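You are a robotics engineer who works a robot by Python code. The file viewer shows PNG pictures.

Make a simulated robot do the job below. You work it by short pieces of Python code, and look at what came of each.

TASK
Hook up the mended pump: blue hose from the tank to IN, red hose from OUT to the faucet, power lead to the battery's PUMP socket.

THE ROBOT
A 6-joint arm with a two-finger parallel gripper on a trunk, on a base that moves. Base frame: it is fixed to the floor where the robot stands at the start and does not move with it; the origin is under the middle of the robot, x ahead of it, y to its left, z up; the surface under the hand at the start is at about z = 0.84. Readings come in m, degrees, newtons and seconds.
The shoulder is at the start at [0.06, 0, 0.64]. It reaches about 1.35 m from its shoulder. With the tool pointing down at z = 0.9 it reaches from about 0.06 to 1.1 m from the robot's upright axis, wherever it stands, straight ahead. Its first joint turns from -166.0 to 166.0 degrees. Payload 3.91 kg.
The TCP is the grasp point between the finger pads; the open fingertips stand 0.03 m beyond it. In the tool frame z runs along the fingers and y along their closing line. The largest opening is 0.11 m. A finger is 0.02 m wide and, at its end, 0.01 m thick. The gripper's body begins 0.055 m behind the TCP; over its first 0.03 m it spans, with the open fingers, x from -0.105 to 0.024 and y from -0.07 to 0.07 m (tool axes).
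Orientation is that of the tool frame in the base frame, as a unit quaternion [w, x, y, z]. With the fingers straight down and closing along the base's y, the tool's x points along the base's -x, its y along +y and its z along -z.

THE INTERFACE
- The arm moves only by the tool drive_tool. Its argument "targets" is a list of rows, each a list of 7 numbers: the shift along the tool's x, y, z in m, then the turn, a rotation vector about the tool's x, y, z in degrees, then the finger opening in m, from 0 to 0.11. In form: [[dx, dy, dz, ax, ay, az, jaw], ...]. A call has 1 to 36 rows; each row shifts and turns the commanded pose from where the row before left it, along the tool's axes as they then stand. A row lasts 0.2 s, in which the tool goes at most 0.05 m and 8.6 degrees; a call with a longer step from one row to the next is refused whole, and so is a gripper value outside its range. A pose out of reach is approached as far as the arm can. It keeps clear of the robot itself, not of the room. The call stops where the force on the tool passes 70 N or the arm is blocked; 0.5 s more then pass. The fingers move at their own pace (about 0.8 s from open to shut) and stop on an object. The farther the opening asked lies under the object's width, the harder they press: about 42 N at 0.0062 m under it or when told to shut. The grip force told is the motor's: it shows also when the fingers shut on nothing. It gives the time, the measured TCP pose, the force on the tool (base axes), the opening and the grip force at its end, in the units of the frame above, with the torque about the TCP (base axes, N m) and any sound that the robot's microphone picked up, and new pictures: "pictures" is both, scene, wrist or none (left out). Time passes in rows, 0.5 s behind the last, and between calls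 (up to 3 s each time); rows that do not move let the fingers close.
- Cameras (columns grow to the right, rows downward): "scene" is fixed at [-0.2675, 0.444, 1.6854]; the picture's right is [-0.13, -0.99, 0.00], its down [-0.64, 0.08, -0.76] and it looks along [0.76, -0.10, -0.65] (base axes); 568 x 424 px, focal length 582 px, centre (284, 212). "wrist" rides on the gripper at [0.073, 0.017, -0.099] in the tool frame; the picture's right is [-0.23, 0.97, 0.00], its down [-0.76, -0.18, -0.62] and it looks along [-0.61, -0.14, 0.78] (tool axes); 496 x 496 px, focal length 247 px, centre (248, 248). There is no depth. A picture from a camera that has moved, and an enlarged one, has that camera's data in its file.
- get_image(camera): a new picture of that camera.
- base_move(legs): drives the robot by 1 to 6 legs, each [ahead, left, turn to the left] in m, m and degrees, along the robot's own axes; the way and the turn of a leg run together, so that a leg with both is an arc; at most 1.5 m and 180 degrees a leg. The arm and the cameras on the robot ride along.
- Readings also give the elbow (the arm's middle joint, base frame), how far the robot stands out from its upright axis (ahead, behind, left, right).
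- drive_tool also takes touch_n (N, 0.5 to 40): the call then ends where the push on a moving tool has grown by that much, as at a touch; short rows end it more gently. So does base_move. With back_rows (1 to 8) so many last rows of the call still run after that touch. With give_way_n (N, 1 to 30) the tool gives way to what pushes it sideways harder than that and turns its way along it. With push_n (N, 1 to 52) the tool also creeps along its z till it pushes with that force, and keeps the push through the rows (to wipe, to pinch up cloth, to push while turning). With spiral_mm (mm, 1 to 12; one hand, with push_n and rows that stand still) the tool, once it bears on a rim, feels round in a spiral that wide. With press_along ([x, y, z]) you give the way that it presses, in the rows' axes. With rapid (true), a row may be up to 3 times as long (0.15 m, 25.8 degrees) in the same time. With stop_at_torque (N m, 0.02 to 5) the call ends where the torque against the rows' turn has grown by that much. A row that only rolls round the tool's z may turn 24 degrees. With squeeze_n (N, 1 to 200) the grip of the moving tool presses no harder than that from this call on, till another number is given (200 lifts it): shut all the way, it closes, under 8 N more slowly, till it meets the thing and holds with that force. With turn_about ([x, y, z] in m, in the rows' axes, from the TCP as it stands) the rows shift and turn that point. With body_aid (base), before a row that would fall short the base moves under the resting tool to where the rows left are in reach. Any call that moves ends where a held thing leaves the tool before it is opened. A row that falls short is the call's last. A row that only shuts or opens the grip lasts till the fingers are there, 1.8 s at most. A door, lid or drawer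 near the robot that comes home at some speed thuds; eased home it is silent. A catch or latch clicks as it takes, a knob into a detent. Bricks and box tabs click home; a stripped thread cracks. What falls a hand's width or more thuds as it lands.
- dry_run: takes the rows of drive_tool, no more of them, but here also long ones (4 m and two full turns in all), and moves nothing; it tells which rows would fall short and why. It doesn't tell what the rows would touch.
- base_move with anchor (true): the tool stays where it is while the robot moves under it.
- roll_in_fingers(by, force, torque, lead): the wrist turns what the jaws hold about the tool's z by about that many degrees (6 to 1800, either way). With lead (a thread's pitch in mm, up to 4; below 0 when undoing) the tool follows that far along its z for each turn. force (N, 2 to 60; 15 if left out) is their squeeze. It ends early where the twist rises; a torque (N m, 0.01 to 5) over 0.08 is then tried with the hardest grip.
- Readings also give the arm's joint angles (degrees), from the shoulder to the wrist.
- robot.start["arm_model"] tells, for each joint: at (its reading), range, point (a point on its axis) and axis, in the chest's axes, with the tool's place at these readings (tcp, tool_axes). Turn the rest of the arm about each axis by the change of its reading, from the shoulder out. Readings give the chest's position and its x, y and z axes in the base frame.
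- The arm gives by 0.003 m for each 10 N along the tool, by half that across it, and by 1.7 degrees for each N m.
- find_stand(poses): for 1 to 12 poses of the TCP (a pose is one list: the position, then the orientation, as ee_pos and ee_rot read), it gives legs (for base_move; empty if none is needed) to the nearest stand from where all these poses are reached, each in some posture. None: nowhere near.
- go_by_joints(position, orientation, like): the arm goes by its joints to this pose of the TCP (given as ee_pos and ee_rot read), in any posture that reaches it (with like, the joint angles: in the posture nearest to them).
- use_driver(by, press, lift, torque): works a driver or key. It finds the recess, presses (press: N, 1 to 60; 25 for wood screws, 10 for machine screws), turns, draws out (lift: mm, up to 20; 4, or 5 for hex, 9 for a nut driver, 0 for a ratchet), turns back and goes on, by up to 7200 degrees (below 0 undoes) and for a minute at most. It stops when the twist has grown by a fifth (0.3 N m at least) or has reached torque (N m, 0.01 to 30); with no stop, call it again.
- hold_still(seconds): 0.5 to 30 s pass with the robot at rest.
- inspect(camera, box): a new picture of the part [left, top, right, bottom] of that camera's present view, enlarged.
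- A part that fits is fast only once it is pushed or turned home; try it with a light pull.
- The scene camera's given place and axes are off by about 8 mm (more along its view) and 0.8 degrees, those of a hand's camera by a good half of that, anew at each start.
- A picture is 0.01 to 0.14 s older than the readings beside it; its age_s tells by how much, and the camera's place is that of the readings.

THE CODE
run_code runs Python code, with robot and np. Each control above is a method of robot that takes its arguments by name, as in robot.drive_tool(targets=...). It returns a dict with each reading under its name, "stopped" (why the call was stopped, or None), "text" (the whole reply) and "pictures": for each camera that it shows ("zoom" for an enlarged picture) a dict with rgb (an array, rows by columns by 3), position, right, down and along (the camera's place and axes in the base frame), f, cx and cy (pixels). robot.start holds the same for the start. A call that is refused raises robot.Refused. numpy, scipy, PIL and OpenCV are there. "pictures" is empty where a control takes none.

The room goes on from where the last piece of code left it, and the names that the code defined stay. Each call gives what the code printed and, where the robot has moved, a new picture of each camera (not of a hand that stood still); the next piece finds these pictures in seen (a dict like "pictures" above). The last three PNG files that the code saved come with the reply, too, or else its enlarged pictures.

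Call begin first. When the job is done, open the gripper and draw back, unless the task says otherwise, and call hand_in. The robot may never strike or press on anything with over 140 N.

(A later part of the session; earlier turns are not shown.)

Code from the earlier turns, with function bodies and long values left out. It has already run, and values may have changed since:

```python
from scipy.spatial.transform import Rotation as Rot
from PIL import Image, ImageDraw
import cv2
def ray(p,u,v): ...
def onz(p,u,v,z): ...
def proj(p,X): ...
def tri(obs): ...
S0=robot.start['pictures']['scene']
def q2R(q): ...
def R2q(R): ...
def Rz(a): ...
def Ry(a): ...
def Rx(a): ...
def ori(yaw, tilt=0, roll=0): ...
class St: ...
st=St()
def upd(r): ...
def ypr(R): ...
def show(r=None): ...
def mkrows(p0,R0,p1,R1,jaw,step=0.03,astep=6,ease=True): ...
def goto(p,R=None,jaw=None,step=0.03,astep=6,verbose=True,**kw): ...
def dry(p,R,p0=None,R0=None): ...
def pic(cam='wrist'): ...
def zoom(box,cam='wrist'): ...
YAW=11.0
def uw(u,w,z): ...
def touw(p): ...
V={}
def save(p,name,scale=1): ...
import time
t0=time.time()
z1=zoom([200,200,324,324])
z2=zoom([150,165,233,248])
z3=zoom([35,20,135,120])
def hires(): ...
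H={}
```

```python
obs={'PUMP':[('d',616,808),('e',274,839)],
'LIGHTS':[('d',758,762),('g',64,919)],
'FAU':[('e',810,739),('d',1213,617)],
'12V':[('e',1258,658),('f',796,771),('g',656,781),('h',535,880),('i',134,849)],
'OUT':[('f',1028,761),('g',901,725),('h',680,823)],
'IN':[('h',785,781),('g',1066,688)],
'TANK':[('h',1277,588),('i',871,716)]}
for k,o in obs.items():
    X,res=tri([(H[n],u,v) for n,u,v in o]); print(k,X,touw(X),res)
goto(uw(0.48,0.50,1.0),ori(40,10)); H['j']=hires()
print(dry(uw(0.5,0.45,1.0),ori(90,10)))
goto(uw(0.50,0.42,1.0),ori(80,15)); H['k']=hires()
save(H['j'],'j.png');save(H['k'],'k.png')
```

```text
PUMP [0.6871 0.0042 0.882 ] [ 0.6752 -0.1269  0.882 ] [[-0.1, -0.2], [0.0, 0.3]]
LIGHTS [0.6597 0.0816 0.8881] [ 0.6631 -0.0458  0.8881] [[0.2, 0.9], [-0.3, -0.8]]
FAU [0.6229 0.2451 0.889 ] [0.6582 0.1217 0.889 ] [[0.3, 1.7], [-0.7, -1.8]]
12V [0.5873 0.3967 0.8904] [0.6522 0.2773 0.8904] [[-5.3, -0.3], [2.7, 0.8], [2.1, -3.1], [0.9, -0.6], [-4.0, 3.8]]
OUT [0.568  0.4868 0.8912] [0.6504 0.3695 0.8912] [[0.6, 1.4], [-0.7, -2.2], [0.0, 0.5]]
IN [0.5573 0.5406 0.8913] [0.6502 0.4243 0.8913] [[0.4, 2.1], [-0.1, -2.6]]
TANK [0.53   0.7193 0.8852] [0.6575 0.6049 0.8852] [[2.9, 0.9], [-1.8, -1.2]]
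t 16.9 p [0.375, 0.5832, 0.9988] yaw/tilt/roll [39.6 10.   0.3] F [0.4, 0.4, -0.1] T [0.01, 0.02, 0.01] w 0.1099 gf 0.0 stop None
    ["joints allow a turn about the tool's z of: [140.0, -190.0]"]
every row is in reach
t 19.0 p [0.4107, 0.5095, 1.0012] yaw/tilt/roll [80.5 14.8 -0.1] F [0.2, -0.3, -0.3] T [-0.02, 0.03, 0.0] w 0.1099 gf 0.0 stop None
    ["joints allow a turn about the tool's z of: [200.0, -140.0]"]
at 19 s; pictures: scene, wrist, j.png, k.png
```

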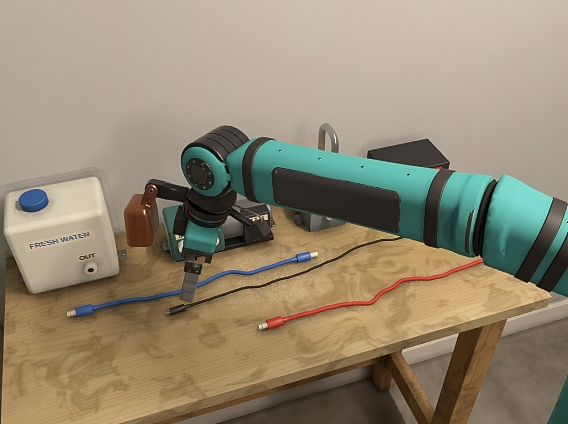

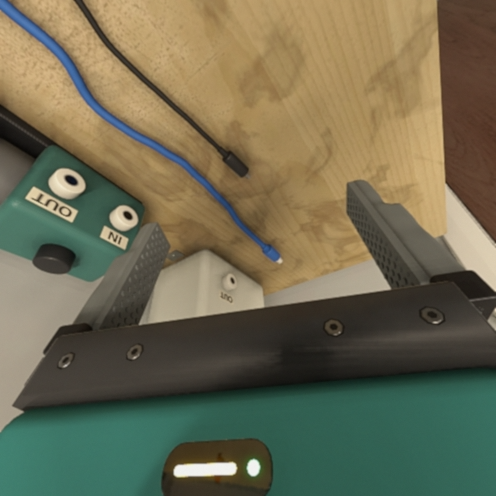

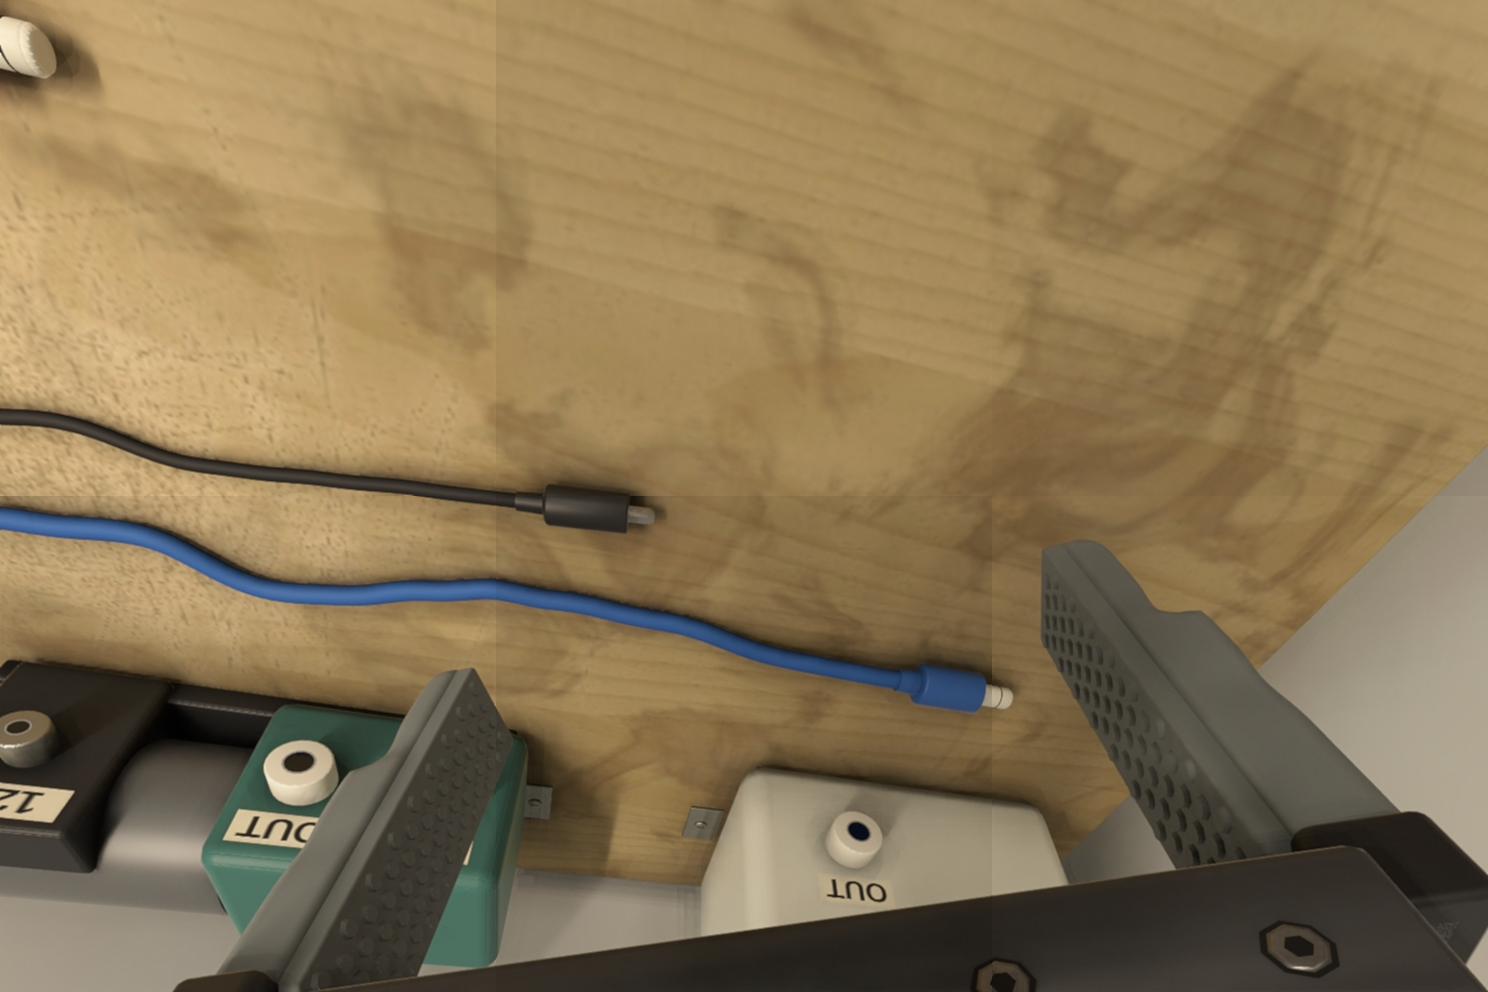

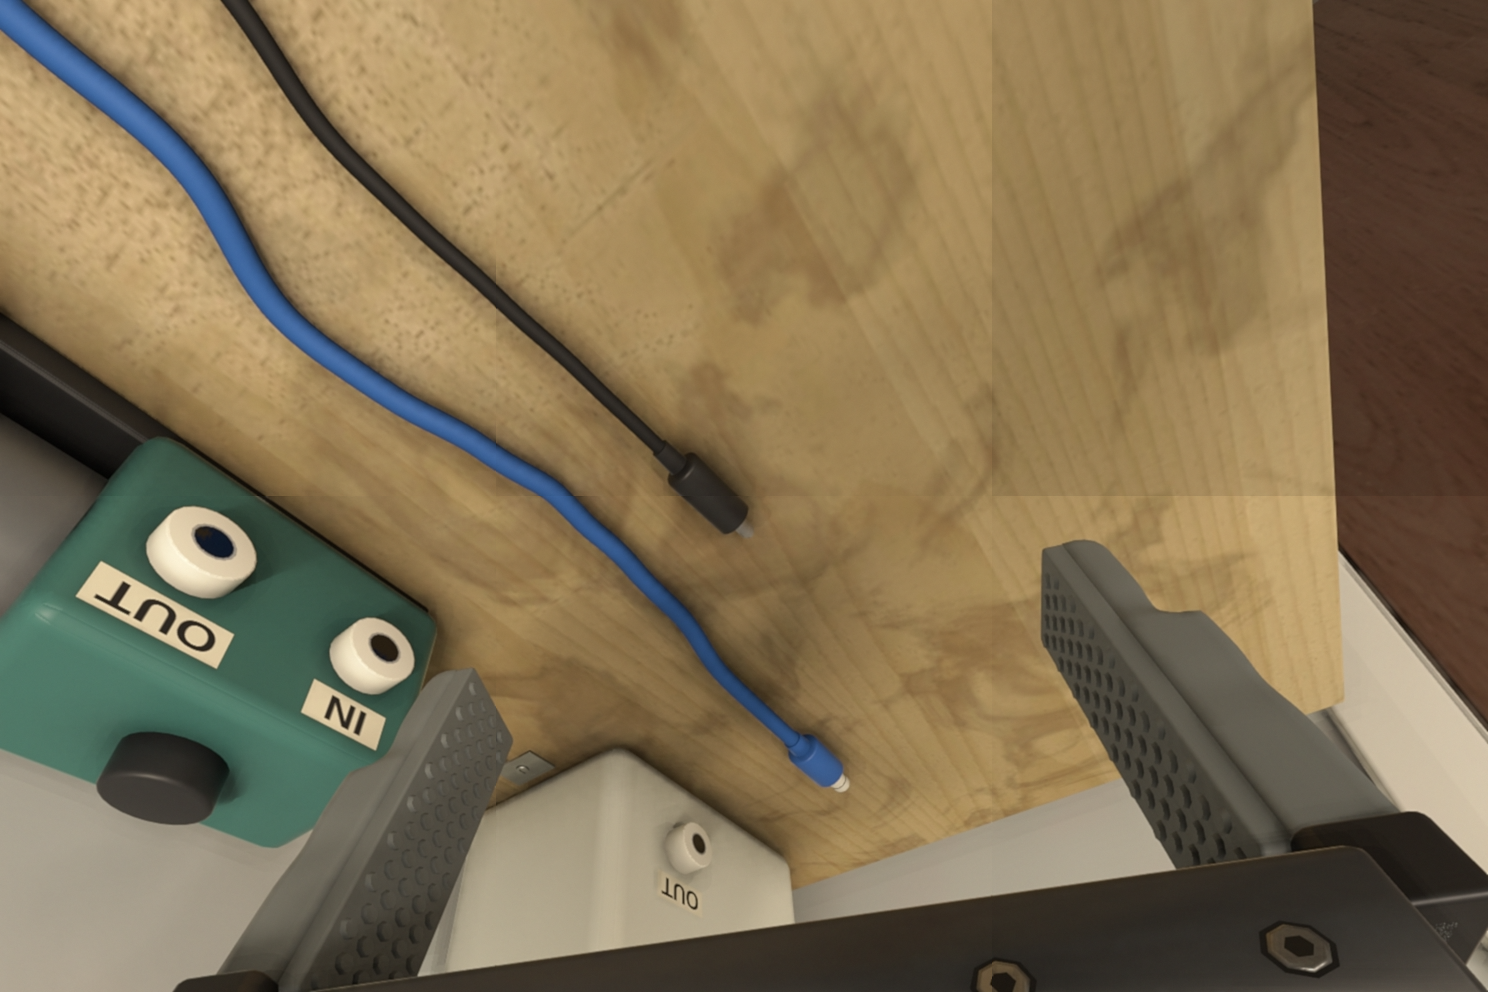

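```python
goto(uw(0.47,0.36,1.02),ori(10,10))
goto(uw(0.50,0.30,1.0),ori(-60,10)); H['l']=hires()
goto(uw(0.50,0.02,0.99),ori(-50,15)); H['m']=hires()
goto(uw(0.51,-0.10,0.97),ori(35,15)); H['n']=hires()
save(H['l'],'l.png');save(H['m'],'m.png');save(H['n'],'n.png')
```

```text
t 21.9 p [0.3931, 0.4428, 1.0193] yaw/tilt/roll [ 9.5 10.1  0.2] F [-1.4, -0.4, -0.4] T [0.0, 0.03, 0.02] w 0.1099 gf 0.0 stop None
    ["joints allow a turn about the tool's z of: [120.0, -220.0]"]
t 24.9 p [0.4313, 0.3885, 0.9997] yaw/tilt/roll [-59.8  10.1   0.2] F [-0.3, 0.5, -0.3] T [-0.01, -0.01, -0.02] w 0.1099 gf 0.1 stop None
    ["joints allow a turn about the tool's z of: [60.0, -280.0]"]
t 28.0 p [0.4903, 0.1146, 0.9924] yaw/tilt/roll [-50.   14.9  -0. ] F [-0.6, -0.2, 0.8] T [0.0, -0.01, -0.03] w 0.1099 gf 0.1 stop None
    ["joints allow a turn about the tool's z of: [90.0, -240.0]"]
t 31.5 p [0.5184, -0.0001, 0.9669] yaw/tilt/roll [35.1 14.8 -0.1] F [0.1, 0.5, -0.3] T [0.0, 0.0, 0.0] w 0.1099 gf 0.0 stop None
    ["joints allow a turn about the tool's z of: [210.0, -130.0]"]
at 32 s; pictures: scene, wrist, l.png, m.png, n.png
```

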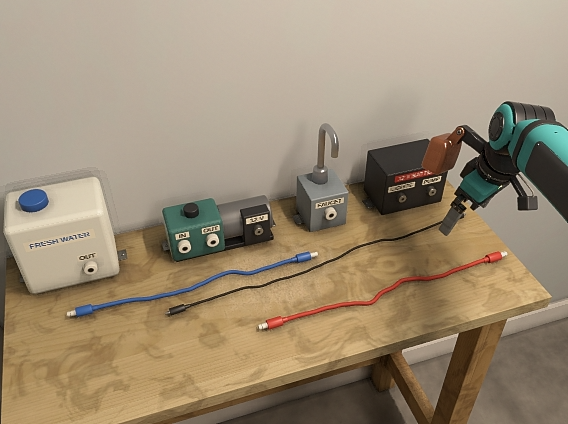

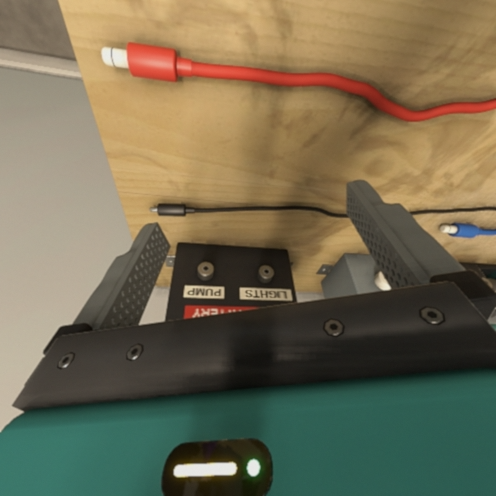

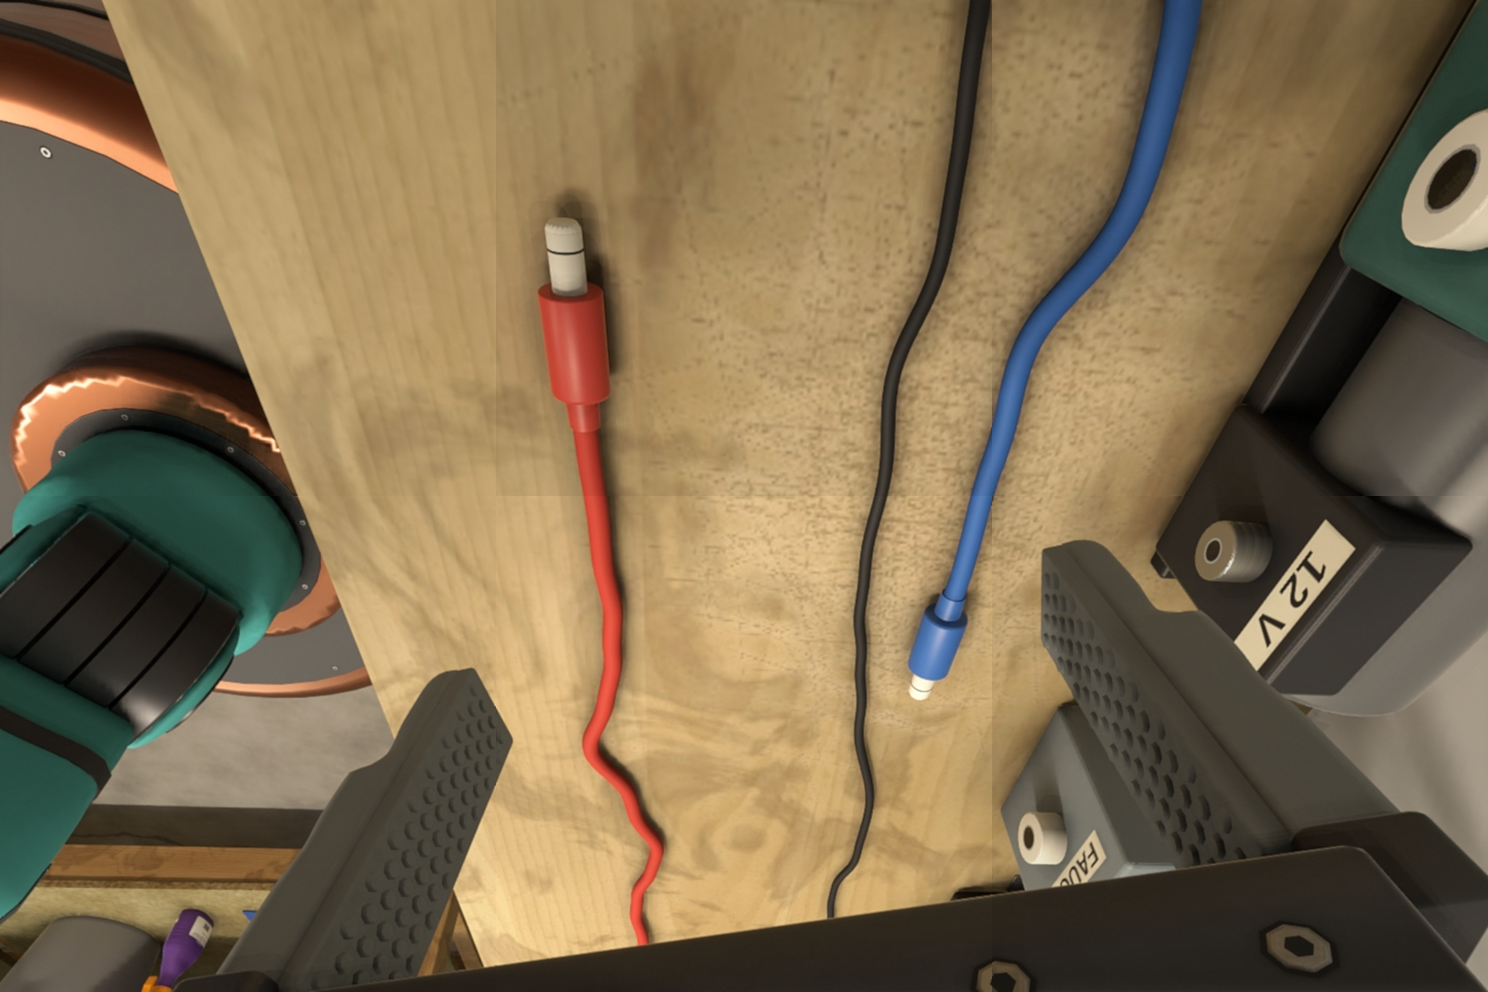

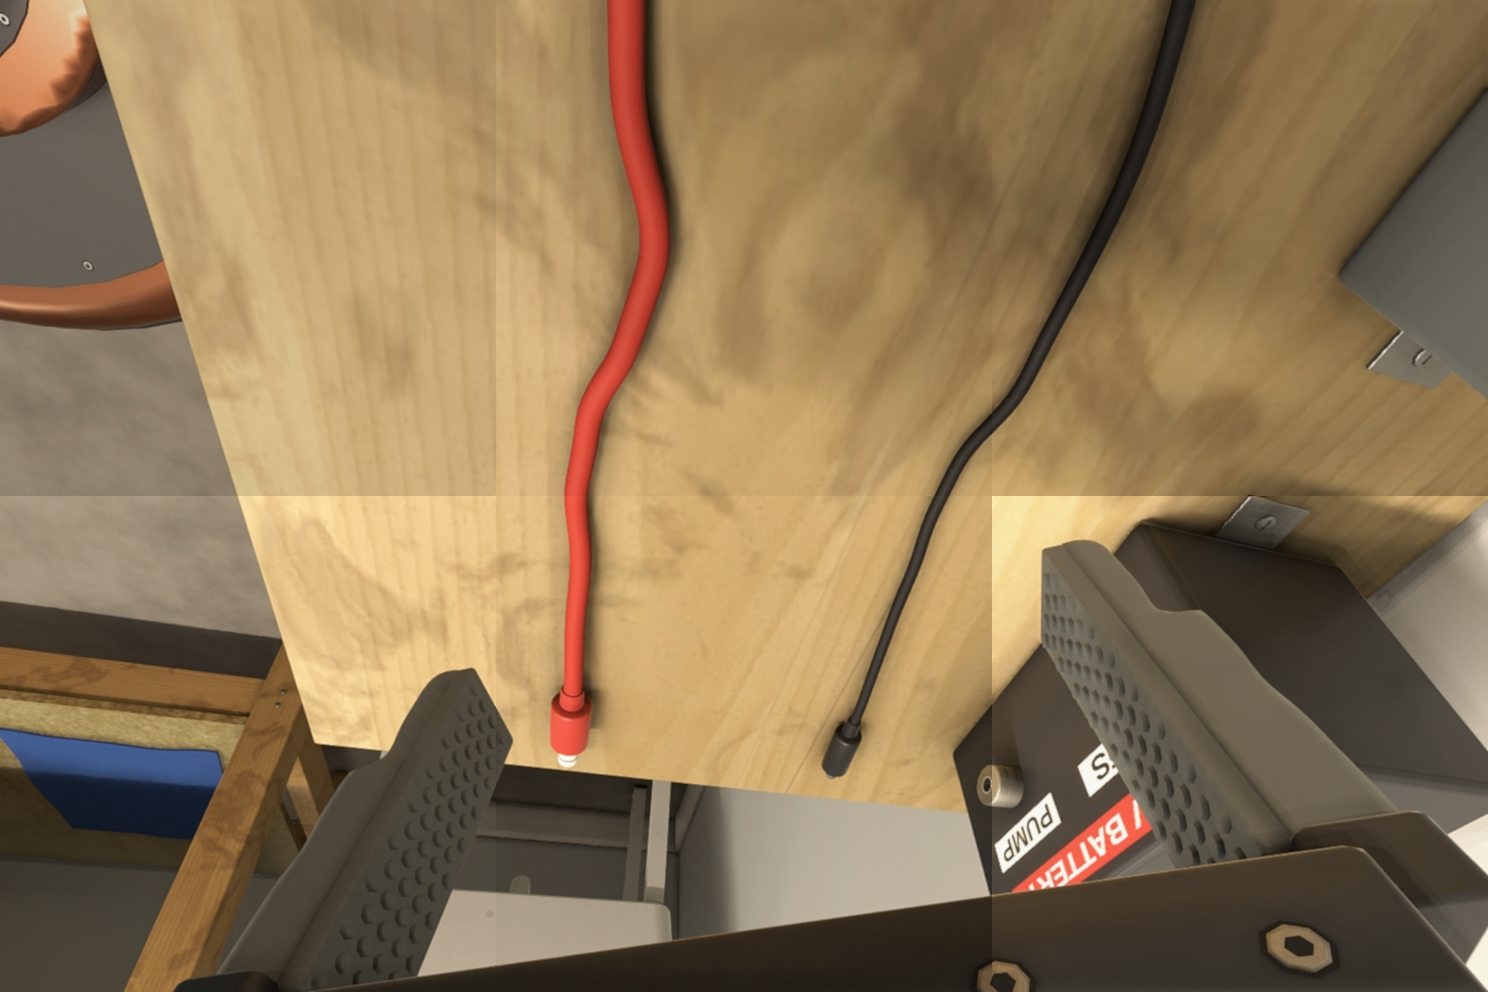

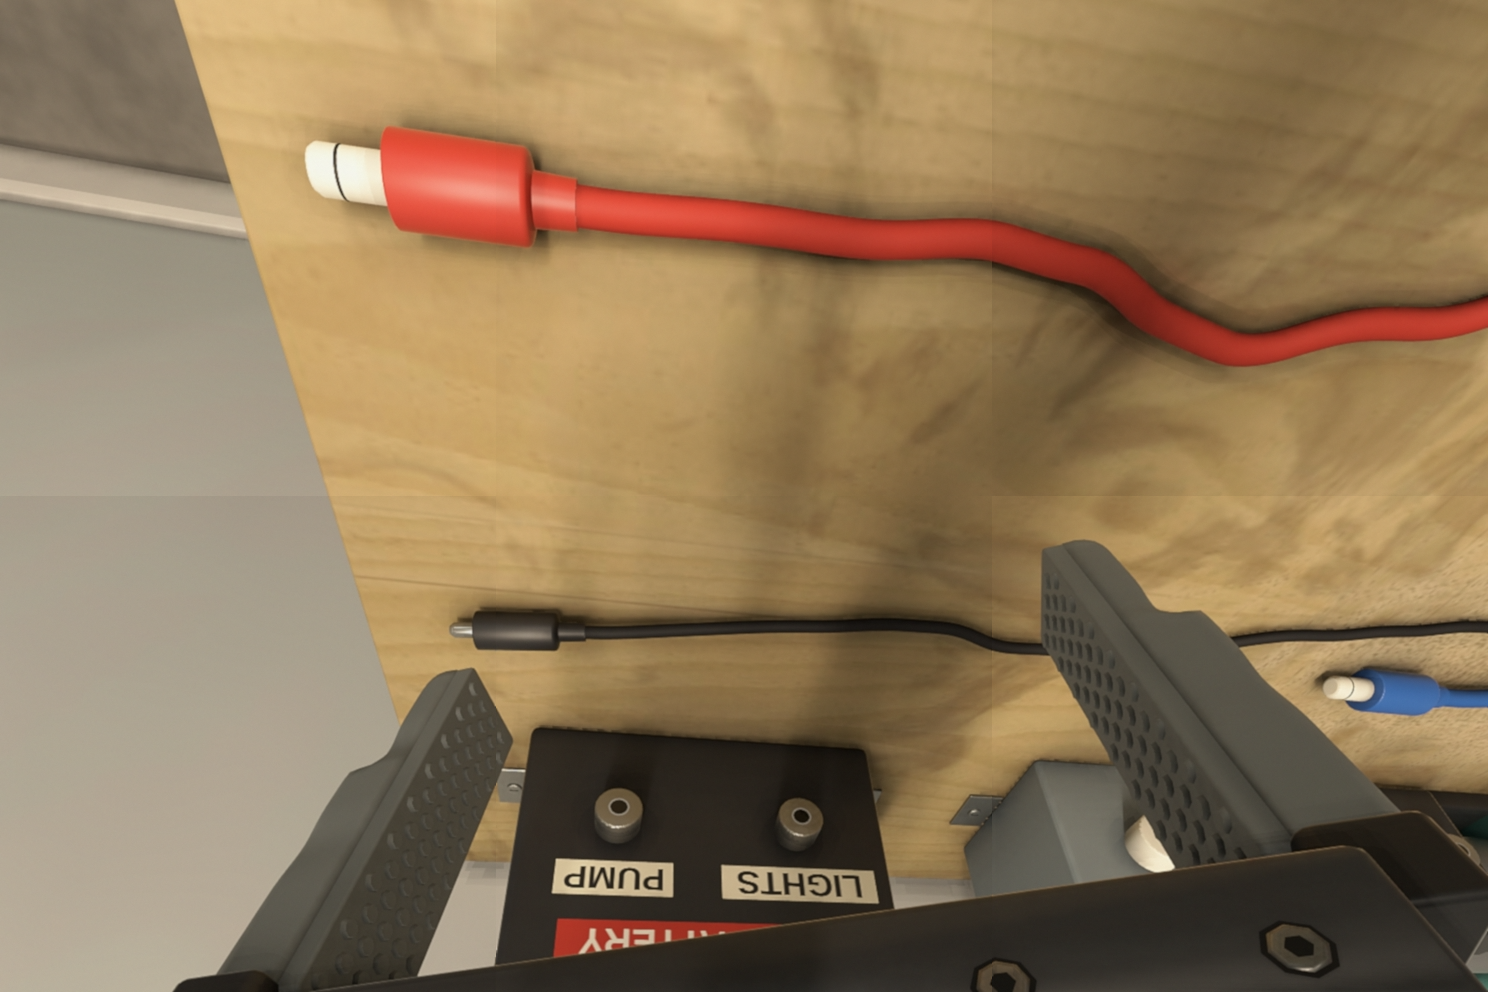

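```python
from scipy.optimize import least_squares
from scipy import ndimage as ndi
obs={'PUMP':[('d',616,808),('e',274,839),('m',987,786),('n',619,807),('c',(200+141/4)*3.00606,(200+203/4)*3.00606)],
'LIGHTS':[('d',758,762),('g',64,919),('n',801,816),('c',(200+396/4)*3.00606,(200+154/4)*3.00606)],
'FAU':[('e',810,739),('l',1027,838)],
'12V':[('e',1258,658),('f',796,771),('g',656,781),('h',535,880),('i',134,849),('j',17,727),('l',1213,551)],
'OUT':[('f',1028,761),('g',901,725),('h',680,823),('j',297,762),('k',214,542),('l',1452,179)],
'IN':[('h',785,781),('k',383,647)],
'TANK':[('h',1277,588),('i',871,716),('j',858,831),('k',699,844)]}
def dark_center(p,u,v,rad):
    g=p['rgb'].astype(float).mean(2); u0,v0=int(u),int(v)
    x0=max(0,u0-rad); sub=g[v0-rad:v0+rad+1,x0:u0+rad+1]
    c=g[v0-1:v0+2,u0-1:u0+2].mean()
    best=None
    thr=c+0.35*(np.percentile(sub,85)-c)
    lab,n=ndi.label(sub<thr); l=lab[rad,u0-x0]
    m=ndi.binary_fill_holes(lab==l)
    yy,xx=np.nonzero(m)
    return xx.mean()+x0+0.5,yy.mean()+v0-rad+0.5,m.sum()
obs2={}
for k,o in obs.items():
    obs2[k]=[]
    for n,u,v in o:
        a,b,s=dark_center(H[n],u,v,36 if k in('OUT','IN','TANK','FAU') else 18)
        ok=np.hypot(a-u,b-v)<2.5
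        print(k,n,round(a-u,1),round(b-v,1),s)
        obs2[k].append((n,a,b) if ok else (n,u,v))
CAL=np.zeros(8)
def corr(p,cal=None,dv=None):
    cal=CAL if cal is None else cal
    C=np.array([p['right'],p['down'],p['along']]).T
    U,_,Vt=np.linalg.svd(C);C=U@Vt
    q=dict(p); pos=np.array(p['position'])+C@cal[3:6]; C2=C@Rot.from_rotvec(cal[:3]).as_matrix()
    if dv is not None:
        pos=pos+dv[3:]; C2=Rot.from_rotvec(dv[:3]).as_matrix()@C2
    q.update(position=pos,right=C2[:,0],down=C2[:,1],along=C2[:,2],f=p['f']*(1+cal[6])); return q
def projN(p,X):
    d=np.atleast_2d(X)-p['position']; a=d@p['along']
    return np.stack([p['cx']+p['f']*(d@p['right'])/a,p['cy']+p['f']*(d@p['down'])/a],-1),a
def onzN(p,uv,z):
    d=p['along']+np.outer((uv[:,0]-p['cx'])/p['f'],p['right'])+np.outer((uv[:,1]-p['cy'])/p['f'],p['down'])
    return p['position']+d*((z-p['position'][2])/d[:,2])[:,None]
names=list(H.keys()); keys=list(obs2.keys())
def fit1():
    x0=np.concatenate([np.zeros(6)]+[tri([(H[n],u,v) for n,u,v in obs2[k]])[0] for k in keys])
    def f(x):
        cal=np.r_[x[:6],0,0]; r=[]
        for i,k in enumerate(keys):
            for n,u,v in obs2[k]: r+=list(proj(corr(H[n],cal),x[6+3*i:9+3*i])-[u,v])
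        return np.r_[r,x[:3]/0.01,x[3:6]/0.004]
    s=least_squares(f,x0,x_scale=0.001); return s
s=fit1(); print(np.degrees(s.x[:3]),s.x[3:6],np.sqrt(np.mean(s.fun[:-6]**2)))
for i,k in enumerate(keys): print(k,s.x[6+3*i:9+3*i],touw(s.x[6+3*i:9+3*i]))
CAL[:6]=s.x[:6]
```

```text
PUMP d 0.0 -0.5 85
PUMP e 0.1 -0.9 94
PUMP m 0.0 -1.0 61
PUMP n 0.0 -0.2 153
PUMP c -0.0 -0.2 151
LIGHTS d -0.4 0.1 127
LIGHTS g 0.1 0.2 55
LIGHTS n 0.6 0.2 131
LIGHTS c 0.6 0.6 182
FAU e -0.3 1.1 521
FAU l 1.7 -0.2 166
12V e 0.1 0.0 224
12V f -0.4 -0.0 126
12V g 0.1 1.6 149
12V h 0.0 -0.1 48
12V i 0.5 1.0 98
12V j 1.1 0.4 186
12V l 0.0 -0.1 192
OUT f 1.6 -0.3 424
OUT g 0.5 1.0 622
OUT h 0.1 0.1 289
OUT j 2.0 0.1 476
OUT k 0.2 0.0 866
OUT l 0.1 0.2 1786
IN h 0.6 0.6 372
IN k 1.6 1.1 543
TANK h 1.7 0.5 949
TANK i -0.0 0.7 567
TANK j 0.8 0.3 291
TANK k 0.0 -0.3 164
[-0.2139 -0.5362 -0.1506] [ 0.0005 -0.0007 -0.0039] 1.5570114319169708
PUMP [0.6676 0.0105 0.8915] [ 0.6573 -0.1171  0.8915]
LIGHTS [0.6517 0.081  0.8924] [ 0.6552 -0.0449  0.8924]
FAU [0.6167 0.242  0.8927] [0.6516 0.1199 0.8927]
12V [0.5836 0.3936 0.8933] [0.648  0.275  0.8933]
OUT [0.5649 0.4849 0.8932] [0.647  0.3682 0.8932]
IN [0.5534 0.5399 0.8933] [0.6463 0.4243 0.8933]
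TANK [0.5182 0.7146 0.8916] [0.645  0.6026 0.8916]
at 32 s; pictures: none, as the robot has not moved
```

```python
GM=np.zeros((992,1488),np.uint8)
cv2.fillPoly(GM,[np.array([[160,992],[340,755],[425,655],[485,655],[525,740],[440,965],[1160,860],[1030,650],[1030,535],[1110,528],[1215,600],[1420,800],[1488,840],[1488,992]])],1)
RES=0.0004
us=np.arange(0.36,0.76,RES); ws=np.arange(-0.25,0.80,RES)
UU,WW=np.meshgrid(us,ws,indexing='ij')
def rect(p,z,mask=True):
    X=np.stack([UU.ravel(),WW.ravel(),np.full(UU.size,z)],-1)@Rz(YAW).T
    uv,a=projN(p,X); uv[a<0.02]=-100
    mx=(uv[:,0]-0.5).reshape(UU.shape).astype(np.float32); my=(uv[:,1]-0.5).reshape(UU.shape).astype(np.float32)
    im=cv2.remap(p['rgb'],mx,my,cv2.INTER_LINEAR)
    if not mask: return im
    rgb=p['rgb'].astype(float)
    wood=(rgb[...,0]>1.08*rgb[...,1])&(rgb[...,0]<1.5*rgb[...,1])&(rgb[...,1]>1.25*rgb[...,2])&(rgb[...,0]>70)&(GM==0)
    wood=ndi.binary_erosion(ndi.binary_opening(ndi.binary_closing(wood,iterations=1),iterations=2),iterations=8)
    m=cv2.remap(wood.astype(np.uint8),mx,my,cv2.INTER_NEAREST)
    m=m*(a.reshape(UU.shape)<0.30)
    # log image, tile gains removed by high-pass inside each tile
    lg=np.log(rgb[...,1]+5); 
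    for j in range(2):
        for i in range(3):
            pass
    g=np.log(im[...,1].astype(np.float32)+5)
    seam=np.zeros((992,1488),np.uint8); seam[494:498]=1; seam[:,494:498]=1; seam[:,990:994]=1
    sm=cv2.remap(cv2.dilate(seam,np.ones((9,9),np.uint8)),mx,my,cv2.INTER_NEAREST)
    hp=cv2.GaussianBlur(g,(0,0),1.2)-cv2.GaussianBlur(g,(0,0),6)
    hp[cv2.dilate(sm,np.ones((13,13),np.uint8))>0]=0
    return im,hp,m.astype(np.uint8)
def matches(ZT,S=20,P=30):
    Rr={n:rect(corr(H[n]),ZT) for n in names}
    ok={n:cv2.erode(Rr[n][2],np.ones((2*P+1,2*P+1),np.uint8),borderValue=0) for n in names}
    M=[]
    for ia,a in enumerate(names):
        for b in names[ia+1:]:
            both=ok[a]&ok[b]; cnt=0
            for i in range(P+S,len(us)-P-S-1,30):
                for j in range(P+S,len(ws)-P-S-1,30):
                    if not both[i,j]: continue
                    t=Rr[a][1][i-P:i+P+1,j-P:j+P+1]; w=Rr[b][1][i-P-S:i+P+S+1,j-P-S:j+P+S+1]
                    c=cv2.matchTemplate(w,t,cv2.TM_CCOEFF_NORMED); k=np.unravel_index(c.argmax(),c.shape)
                    if c[k]<0.7 or min(k)<3 or max(k)>2*S-3: continue
                    y,x=k
                    Hh=np.array([[c[y+1,x]+c[y-1,x]-2*c[y,x],(c[y+1,x+1]+c[y-1,x-1]-c[y+1,x-1]-c[y-1,x+1])/4],[0,c[y,x+1]+c[y,x-1]-2*c[y,x]]]);Hh[1,0]=Hh[0,1]
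                    if np.linalg.eigvalsh(-Hh).min()<0.015: continue
                    d=-np.linalg.solve(Hh,[(c[y+1,x]-c[y-1,x])/2,(c[y,x+1]-c[y,x-1])/2])
                    di,dj=y-S+d[0],x-S+d[1]
                    A=proj(corr(H[a]),uw(us[i],ws[j],ZT));B=proj(corr(H[b]),uw(us[i]+di*RES,ws[j]+dj*RES,ZT))
                    M.append((a,b,A,B,di*RES,dj*RES));cnt+=1
            if cnt: 
                dd=np.array([m[4:] for m in M[-cnt:]]); print(a,b,cnt,np.round(np.median(dd,0)*1000,1),end=' | ')
    return M
M=matches(0.842)
```

```text
c d 104 [-0.2 -1.1] | c e 73 [ 0.  -0.9] | c f 16 [ 1.  -3.7] | c g 2 [ 2.5 -6.9] | c m 54 [-0.6 -1.2] | c n 81 [ 1.3 -0.1] | d e 81 [0.1 0.1] | d f 29 [ 1.  -2.9] | d g 8 [ 2.2 -5.5] | d m 58 [-0.4 -0.2] | d n 86 [1.5 0.9] | e f 90 [ 1.3 -2.9] | e g 48 [ 2.4 -4.8] | e k 5 [ 1.  -3.5] | e l 20 [ 0.7 -4.4] | e m 49 [-0.5 -0.2] | e n 77 [1.3 1.1] | f g 94 [ 0.9 -1.3] | f h 44 [-0.1 -2.5] | f i 5 [-1.2 -1.5] | f j 47 [-0.9 -1.7] | f k 31 [0.4 1. ] | f l 52 [-0.6 -0.9] | f m 10 [-1.5  2.7] | f n 27 [0.1 4.5] | g h 33 [-0.8 -2.2] | g i 2 [-2.5 -2.8] | g j 29 [-1.7 -1.3] | g k 26 [-0.6  1.3] | g l 56 [-1.5 -0. ] | g n 1 [-0.7  6.7] | h i 77 [-1.3  1.1] | h j 111 [-0.7  0.7] | h k 65 [0.5 3.4] | h l 28 [-0.5  1.6] | i j 63 [ 0.7 -0.4] | i k 31 [1.8 2.5] | j k 83 [1.2 2.8] | j l 23 [0.3 0.8] | k l 14 [-1.1 -2.1] | m n 39 [1.7 1.3] |
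at 32 s; pictures: none, as the robot has not moved
```

```python
from collections import defaultdict
def BA(M,freef=True,sp=0.0004,sr=0.0012):
    G=defaultdict(list)
    for a,b,A,B,_,_ in M: G[(a,b)].append(np.r_[A,B])
    G={k:np.array(v) for k,v in G.items()}
    nv=len(names)
    x0=np.concatenate([CAL[:7],[0.842],np.zeros(6*nv)]+[tri([(corr(H[n]),u,v) for n,u,v in obs2[k]])[0] for k in keys])
    def f(x,det=False):
        cal=np.r_[x[:7],0]; z=x[7]; dv=x[8:8+6*nv].reshape(nv,6); P={n:corr(H[n],cal,dv[i]) for i,n in enumerate(names)}
        r1=[((onzN(P[a],g[:,:2],z)-onzN(P[b],g[:,2:],z))[:,:2]/0.0004).ravel() for (a,b),g in G.items()]
        r1=np.concatenate(r1); r2=[]
        for i,k in enumerate(keys):
            for n,u,v in obs2[k]: r2+=list((proj(P[n],x[8+6*nv+3*i:11+6*nv+3*i])-[u,v])/0.5)
        r1s=np.sign(r1)*np.sqrt(np.log1p(r1**2))
        if det: return r1*0.4,np.array(r2)*0.5,dv,P
        return np.r_[r1s,r2,(dv[:,:3]/sr).ravel(),(dv[:,3:]/sp).ravel(),x[:3]/0.01,x[3:6]/0.004,x[6]/(0.01 if freef else 1e-5)]
    s=least_squares(f,x0,x_scale=0.001)
    r1,r2,dv,P=f(s.x,True)
    cov=np.linalg.inv(s.jac.T@s.jac); sd=np.sqrt(np.diag(cov))
    print('rot',np.degrees(s.x[:3]),'tr',s.x[3:6],'f',s.x[6],'z',s.x[7],'sd',sd[:8])
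    print('table med mm',np.median(np.abs(r1)),'sock px',np.sqrt(np.mean(r2**2)),'dv rms',np.degrees(dv[:,:3].std(0)),dv[:,3:].std(0))
    SK={k:s.x[8+6*nv+3*i:11+6*nv+3*i] for i,k in enumerate(keys)}
    for k in keys: print(k,SK[k],touw(SK[k]))
    return s.x,SK,P
x,SK,PV=BA(M,False)
x2,SK2,PV2=BA(M,True)
```

```text
rot [-0.0122 -0.5785 -0.2082] tr [ 0.0009 -0.0028 -0.0013] f 1.7309968786186875e-08 z 0.8404867389113142 sd [0.0005 0.0006 0.0005 0.0002 0.0009 0.0007 0.     0.0011]
table med mm 0.02689007182377079 sock px 0.11370629422868093 dv rms [0.0522 0.0443 0.0782] [0.0006 0.0005 0.0003]
PUMP [0.667  0.0111 0.8885] [ 0.6569 -0.1163  0.8885]
LIGHTS [0.652  0.0815 0.8885] [ 0.6555 -0.0444  0.8885]
FAU [0.6178 0.2415 0.8884] [0.6526 0.1192 0.8884]
12V [0.5852 0.3939 0.8885] [0.6496 0.275  0.8885]
OUT [0.5658 0.4858 0.8884] [0.6481 0.3689 0.8884]
IN [0.5541 0.5405 0.8883] [0.6471 0.4248 0.8883]
TANK [0.5169 0.7145 0.8884] [0.6438 0.6028 0.8884]
rot [-0.012  -0.5787 -0.2081] tr [ 0.0009 -0.0028 -0.0013] f 5.987606745703737e-05 z 0.8404755525825429 sd [0.0005 0.0006 0.0005 0.0002 0.0009 0.0007 0.0006 0.0012]
table med mm 0.02687017536269487 sock px 0.1141085108048258 dv rms [0.0523 0.0443 0.078 ] [0.0006 0.0005 0.0003]
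PUMP [0.667  0.0112 0.8884] [ 0.6569 -0.1163  0.8884]
LIGHTS [0.652  0.0815 0.8885] [ 0.6555 -0.0444  0.8885]
FAU [0.6178 0.2415 0.8884] [0.6526 0.1192 0.8884]
12V [0.5852 0.3939 0.8885] [0.6496 0.275  0.8885]
OUT [0.5658 0.4858 0.8884] [0.6481 0.3689 0.8884]
IN [0.5541 0.5405 0.8883] [0.647  0.4248 0.8883]
TANK [0.5169 0.7145 0.8884] [0.6438 0.6028 0.8884]
at 32 s; pictures: none, as the robot has not moved
```

```python
CAL[:6]=x[:6]; CAL[6]=0; ZT=0.8405
YAW=12.04
for k in keys: print(k,touw(SK[k]))
def ortho(p,c,z,half=0.04,res=0.0002,yaw=None,grid=0.005):
    # top view, 'yaw' heading is up; c centre (x,y)
    yaw=YAW if yaw is None else yaw
    n=int(2*half/res); t=(np.arange(n)+0.5)*res-half
    A,B=np.meshgrid(-t,-t,indexing='ij')
    X=np.stack([A.ravel(),B.ravel(),np.zeros(A.size)],-1)@Rz(yaw).T+np.array([c[0],c[1],z])
    uv,a=projN(p,X); uv[a<0.02]=-100
    im=cv2.remap(p['rgb'],(uv[:,0]-0.5).reshape(n,n).astype(np.float32),(uv[:,1]-0.5).reshape(n,n).astype(np.float32),cv2.INTER_CUBIC)
    im=im.copy()
    if grid:
        for g in np.arange(-half,half+1e-9,grid):
            k=int(round((g+half)/res)); 
            if 0<=k<n:
                col=(0,255,0) if abs(g)<1e-6 else (0,255,255)
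                im[k,::4]=col; im[::4,k]=col
    return im
def cyl_pts(p,c,d,s0,s1,r,n=48):
    d=np.array(d)/np.linalg.norm(d); e1=np.cross(d,[0,0,1.]); e1/=np.linalg.norm(e1); e2=np.cross(e1,d)
    th=np.linspace(0,2*np.pi,n); ring=r*(np.outer(np.cos(th),e1)+np.outer(np.sin(th),e2))
    return [projN(p,c+d*s+ring)[0] for s in (s0,s1)]
ims=[ortho(PV['l'],onz(PV['l'],573,340,0.849),0.849,yaw=102),ortho(PV['f'],onz(PV['l'],573,340,0.849),0.849,yaw=102),ortho(PV['j'],onz(PV['j'],586,508,0.847),0.847,yaw=102)]
Image.fromarray(np.hstack(ims)).save('o.png')
```

```text
PUMP [ 0.6547 -0.1282  0.8885]
LIGHTS [ 0.6546 -0.0563  0.8885]
FAU [0.6546 0.1073 0.8884]
12V [0.6545 0.2632 0.8885]
OUT [0.6547 0.3571 0.8884]
IN [0.6547 0.413  0.8883]
TANK [0.6546 0.591  0.8884]
at 32 s; pictures: o.png
```

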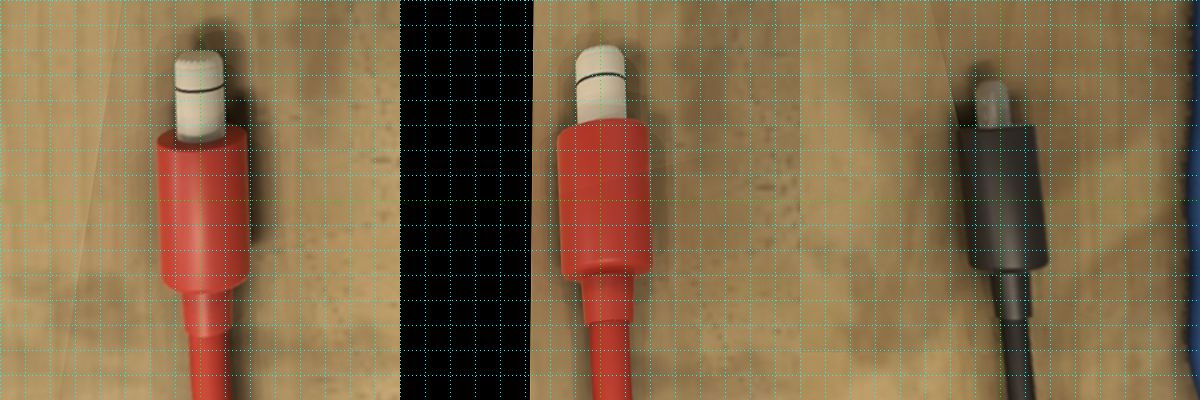

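```python
goto(uw(0.48,0.10,1.0),ori(102,0))
zs=[zoom(b,'scene') for b in ([60,225,140,285],[160,200,280,290],[300,170,380,230],[375,160,455,220])]
zg=zoom([270,70,510,250],'scene')
Image.fromarray(np.vstack([np.hstack([z['rgb'] for z in zs[:2]]),np.hstack([z['rgb'] for z in zs[2:]])])).save('s.png')
print([z['rgb'].shape for z in zs])
save(zg,'g.png',2)
```

```text
t 34.5 p [0.4501, 0.199, 1.0013] yaw/tilt/roll [101.8   0.2   0.1] F [0.3, 0.1, -1.0] T [0.01, 0.01, 0.01] w 0.1099 gf 0.1 stop None
    ["joints allow a turn about the tool's z of: [240.0, -90.0]"]
[(424, 568, 3), (424, 568, 3), (424, 568, 3), (424, 568, 3)]
at 34 s; pictures: scene, wrist, s.png, g.png
```

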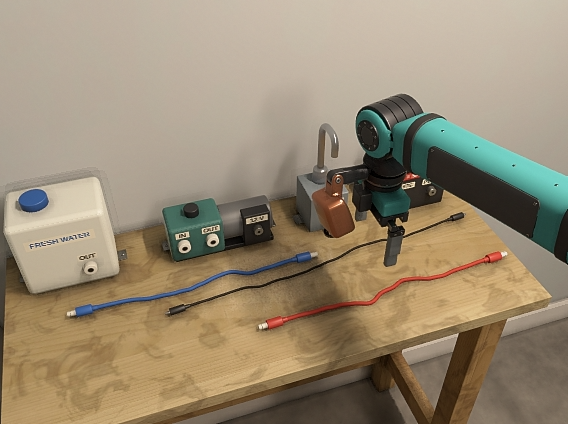

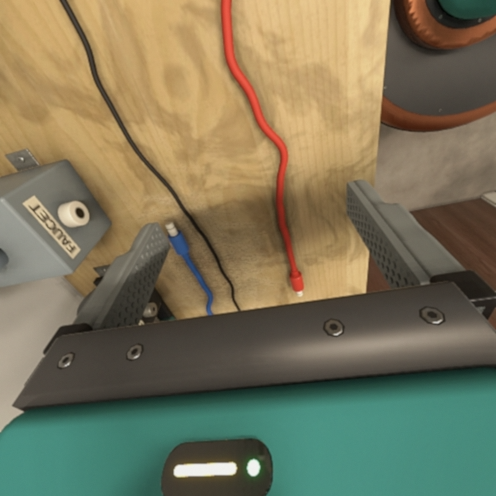

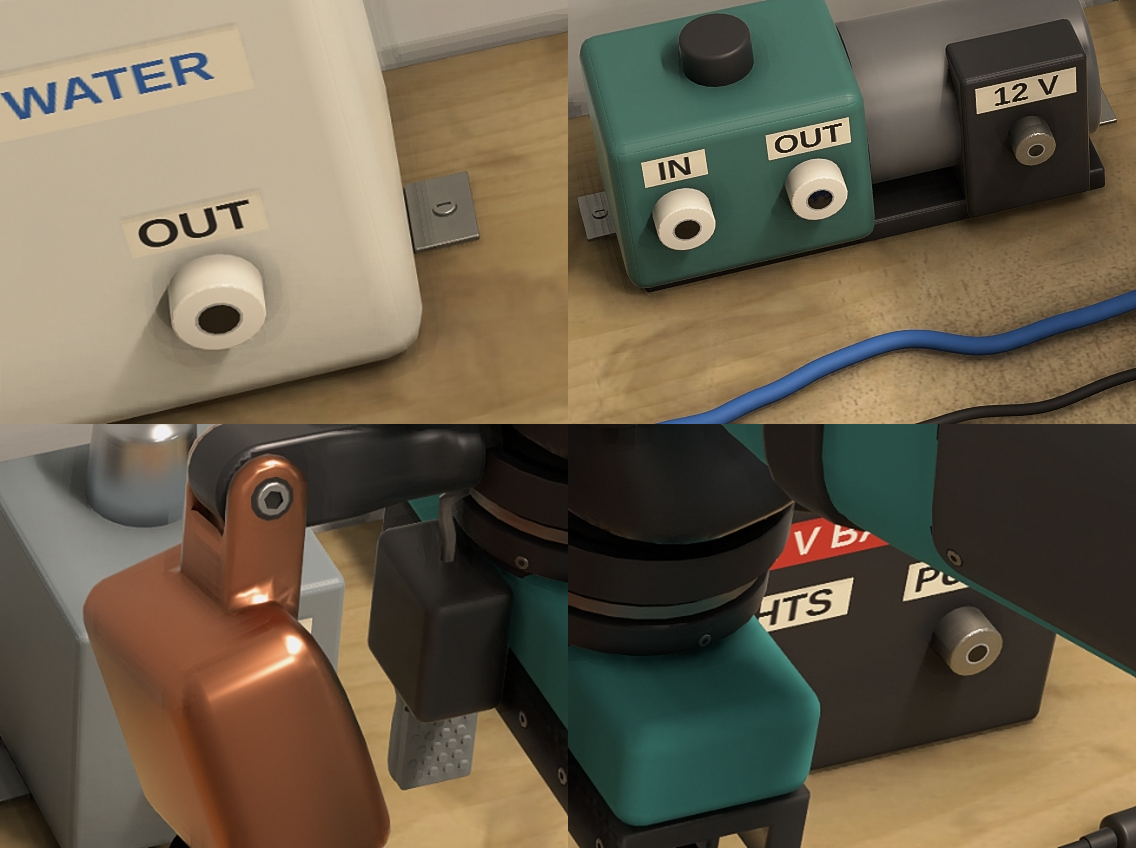

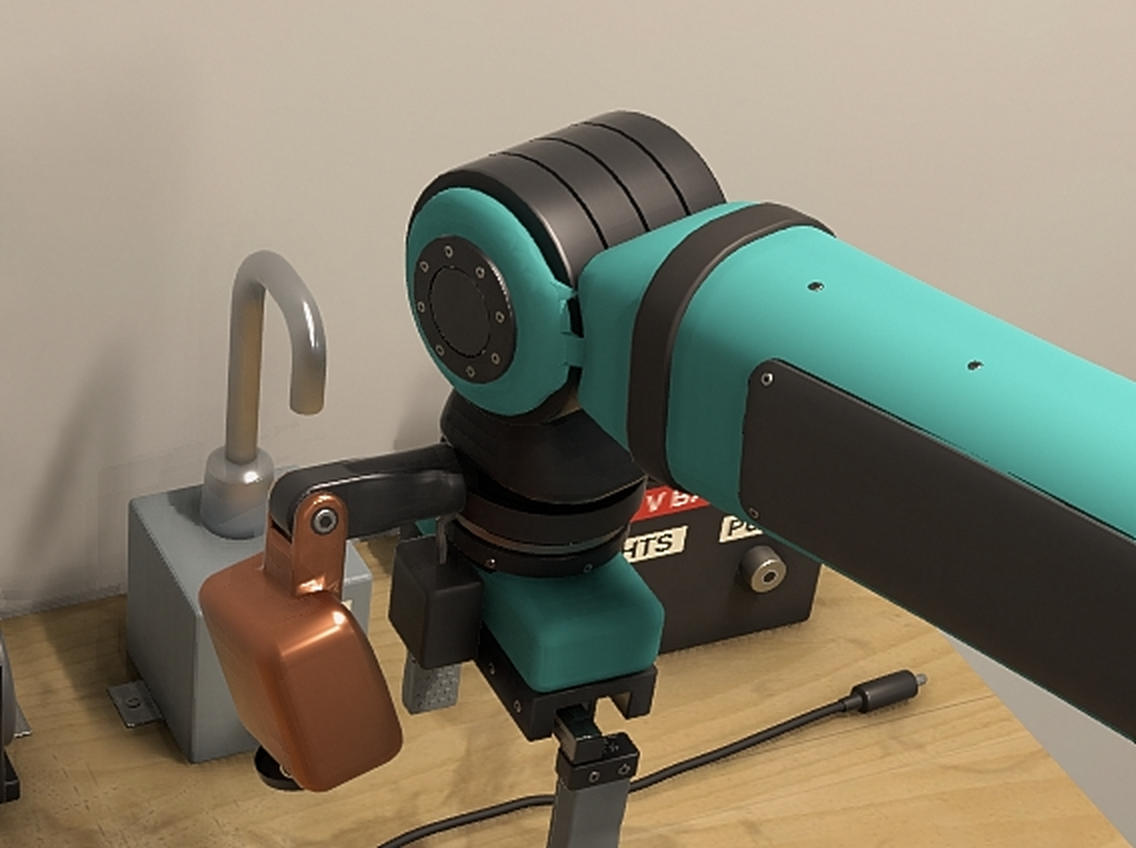

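```python
sob=[(zs[0],219.5,319,SK['TANK']),(zs[1],687-568,229,SK['IN']),(zs[1],820.5-568,199,SK['OUT']),(zs[1],1036-568,150.5,SK['12V']),(zs[3],977.5-568,653-424,SK['PUMP'])]
# table texture matches between scene and wrist views
zsc=[zoom(b,'scene') for b in ([0,250,200,400],[170,250,370,400],[360,210,560,360])]
def fs(c):
    r=[]
    for p,u,v,X in sob: r+=list((proj(corr(p,np.r_[c,0,0]),X)-[u,v])*582.5/p['f']/0.1)
    return np.r_[r,c[:3]/0.014,c[3:]/0.008]
s=least_squares(fs,np.zeros(6),x_scale=0.001); CS=np.r_[s.x,0,0]; print(np.degrees(s.x[:3]),s.x[3:],s.fun[:-6]*0.1)
def onu(p,u,v,U):
    o,d=ray(p,u,v); o=touw(o); d=touw(d); return o+d*(U-o[0])/d[0]
S=corr(S0,CS)
print('tank bottom',touw(onz(S,75,286,ZT)),'tank top front',onu(S,55,221,0.668))
print('pump top front',onu(S,195,226,0.668),'12V top',onu(S,255,212,0.668),'faucet top front',onu(S,329,198,0.668),'bat top front',onu(S,418,167,0.668))
G=corr(zg,CS); im=Image.fromarray(zg['rgb']).resize((1136,848),Image.LANCZOS); dr=ImageDraw.Draw(im)
for xx in np.arange(-0.14,0.101,0.02):
    a=[tuple(2*proj(G,st.p+st.R@[xx,0,zz])) for zz in(-0.2,0.03)]; dr.line(a,fill=(255,255,0) if abs(xx)>1e-6 else (255,0,0)); dr.text(a[0],'%d'%round(xx*1000),fill=(0,0,255))
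for zz in np.arange(-0.2,0.031,0.02):
    a=[tuple(2*proj(G,st.p+st.R@[xx,0,zz])) for xx in(-0.14,0.1)]; dr.line(a,fill=(255,255,0)); dr.text(a[0],'%d'%round(zz*1000),fill=(0,0,255))
im.save('g.png')
def onw(p,u,v,Wc):
    o,d=ray(p,u,v); o=touw(o); d=touw(d); return o+d*(Wc-o[1])/d[1]
print('spout tip',onw(G,306/2,408/2,0.1073),'top',onw(G,268/2,252/2,0.1073),'base',onw(G,238/2,520/2,0.1073))
```

```text
[-0.6669 -0.6801 -0.3938] [0.0063 0.0015 0.0011] [-0.0303 -0.0468  0.0836  0.088  -0.0814  0.0332  0.0484 -0.0739 -0.0186 -0.    ]
tank bottom [0.6711 0.6297 0.8405] tank top front [0.668  0.6244 1.0098]
pump top front [0.668  0.3864 0.9287] 12V top [0.668  0.2662 0.931 ] faucet top front [0.668  0.1093 0.9252] bat top front [ 0.668  -0.0884  0.9567]
spout tip [0.6595 0.1073 1.0339] top [0.7068 0.1073 1.0794] base [0.7246 0.1073 0.9284]
at 34 s; pictures: g.png
```

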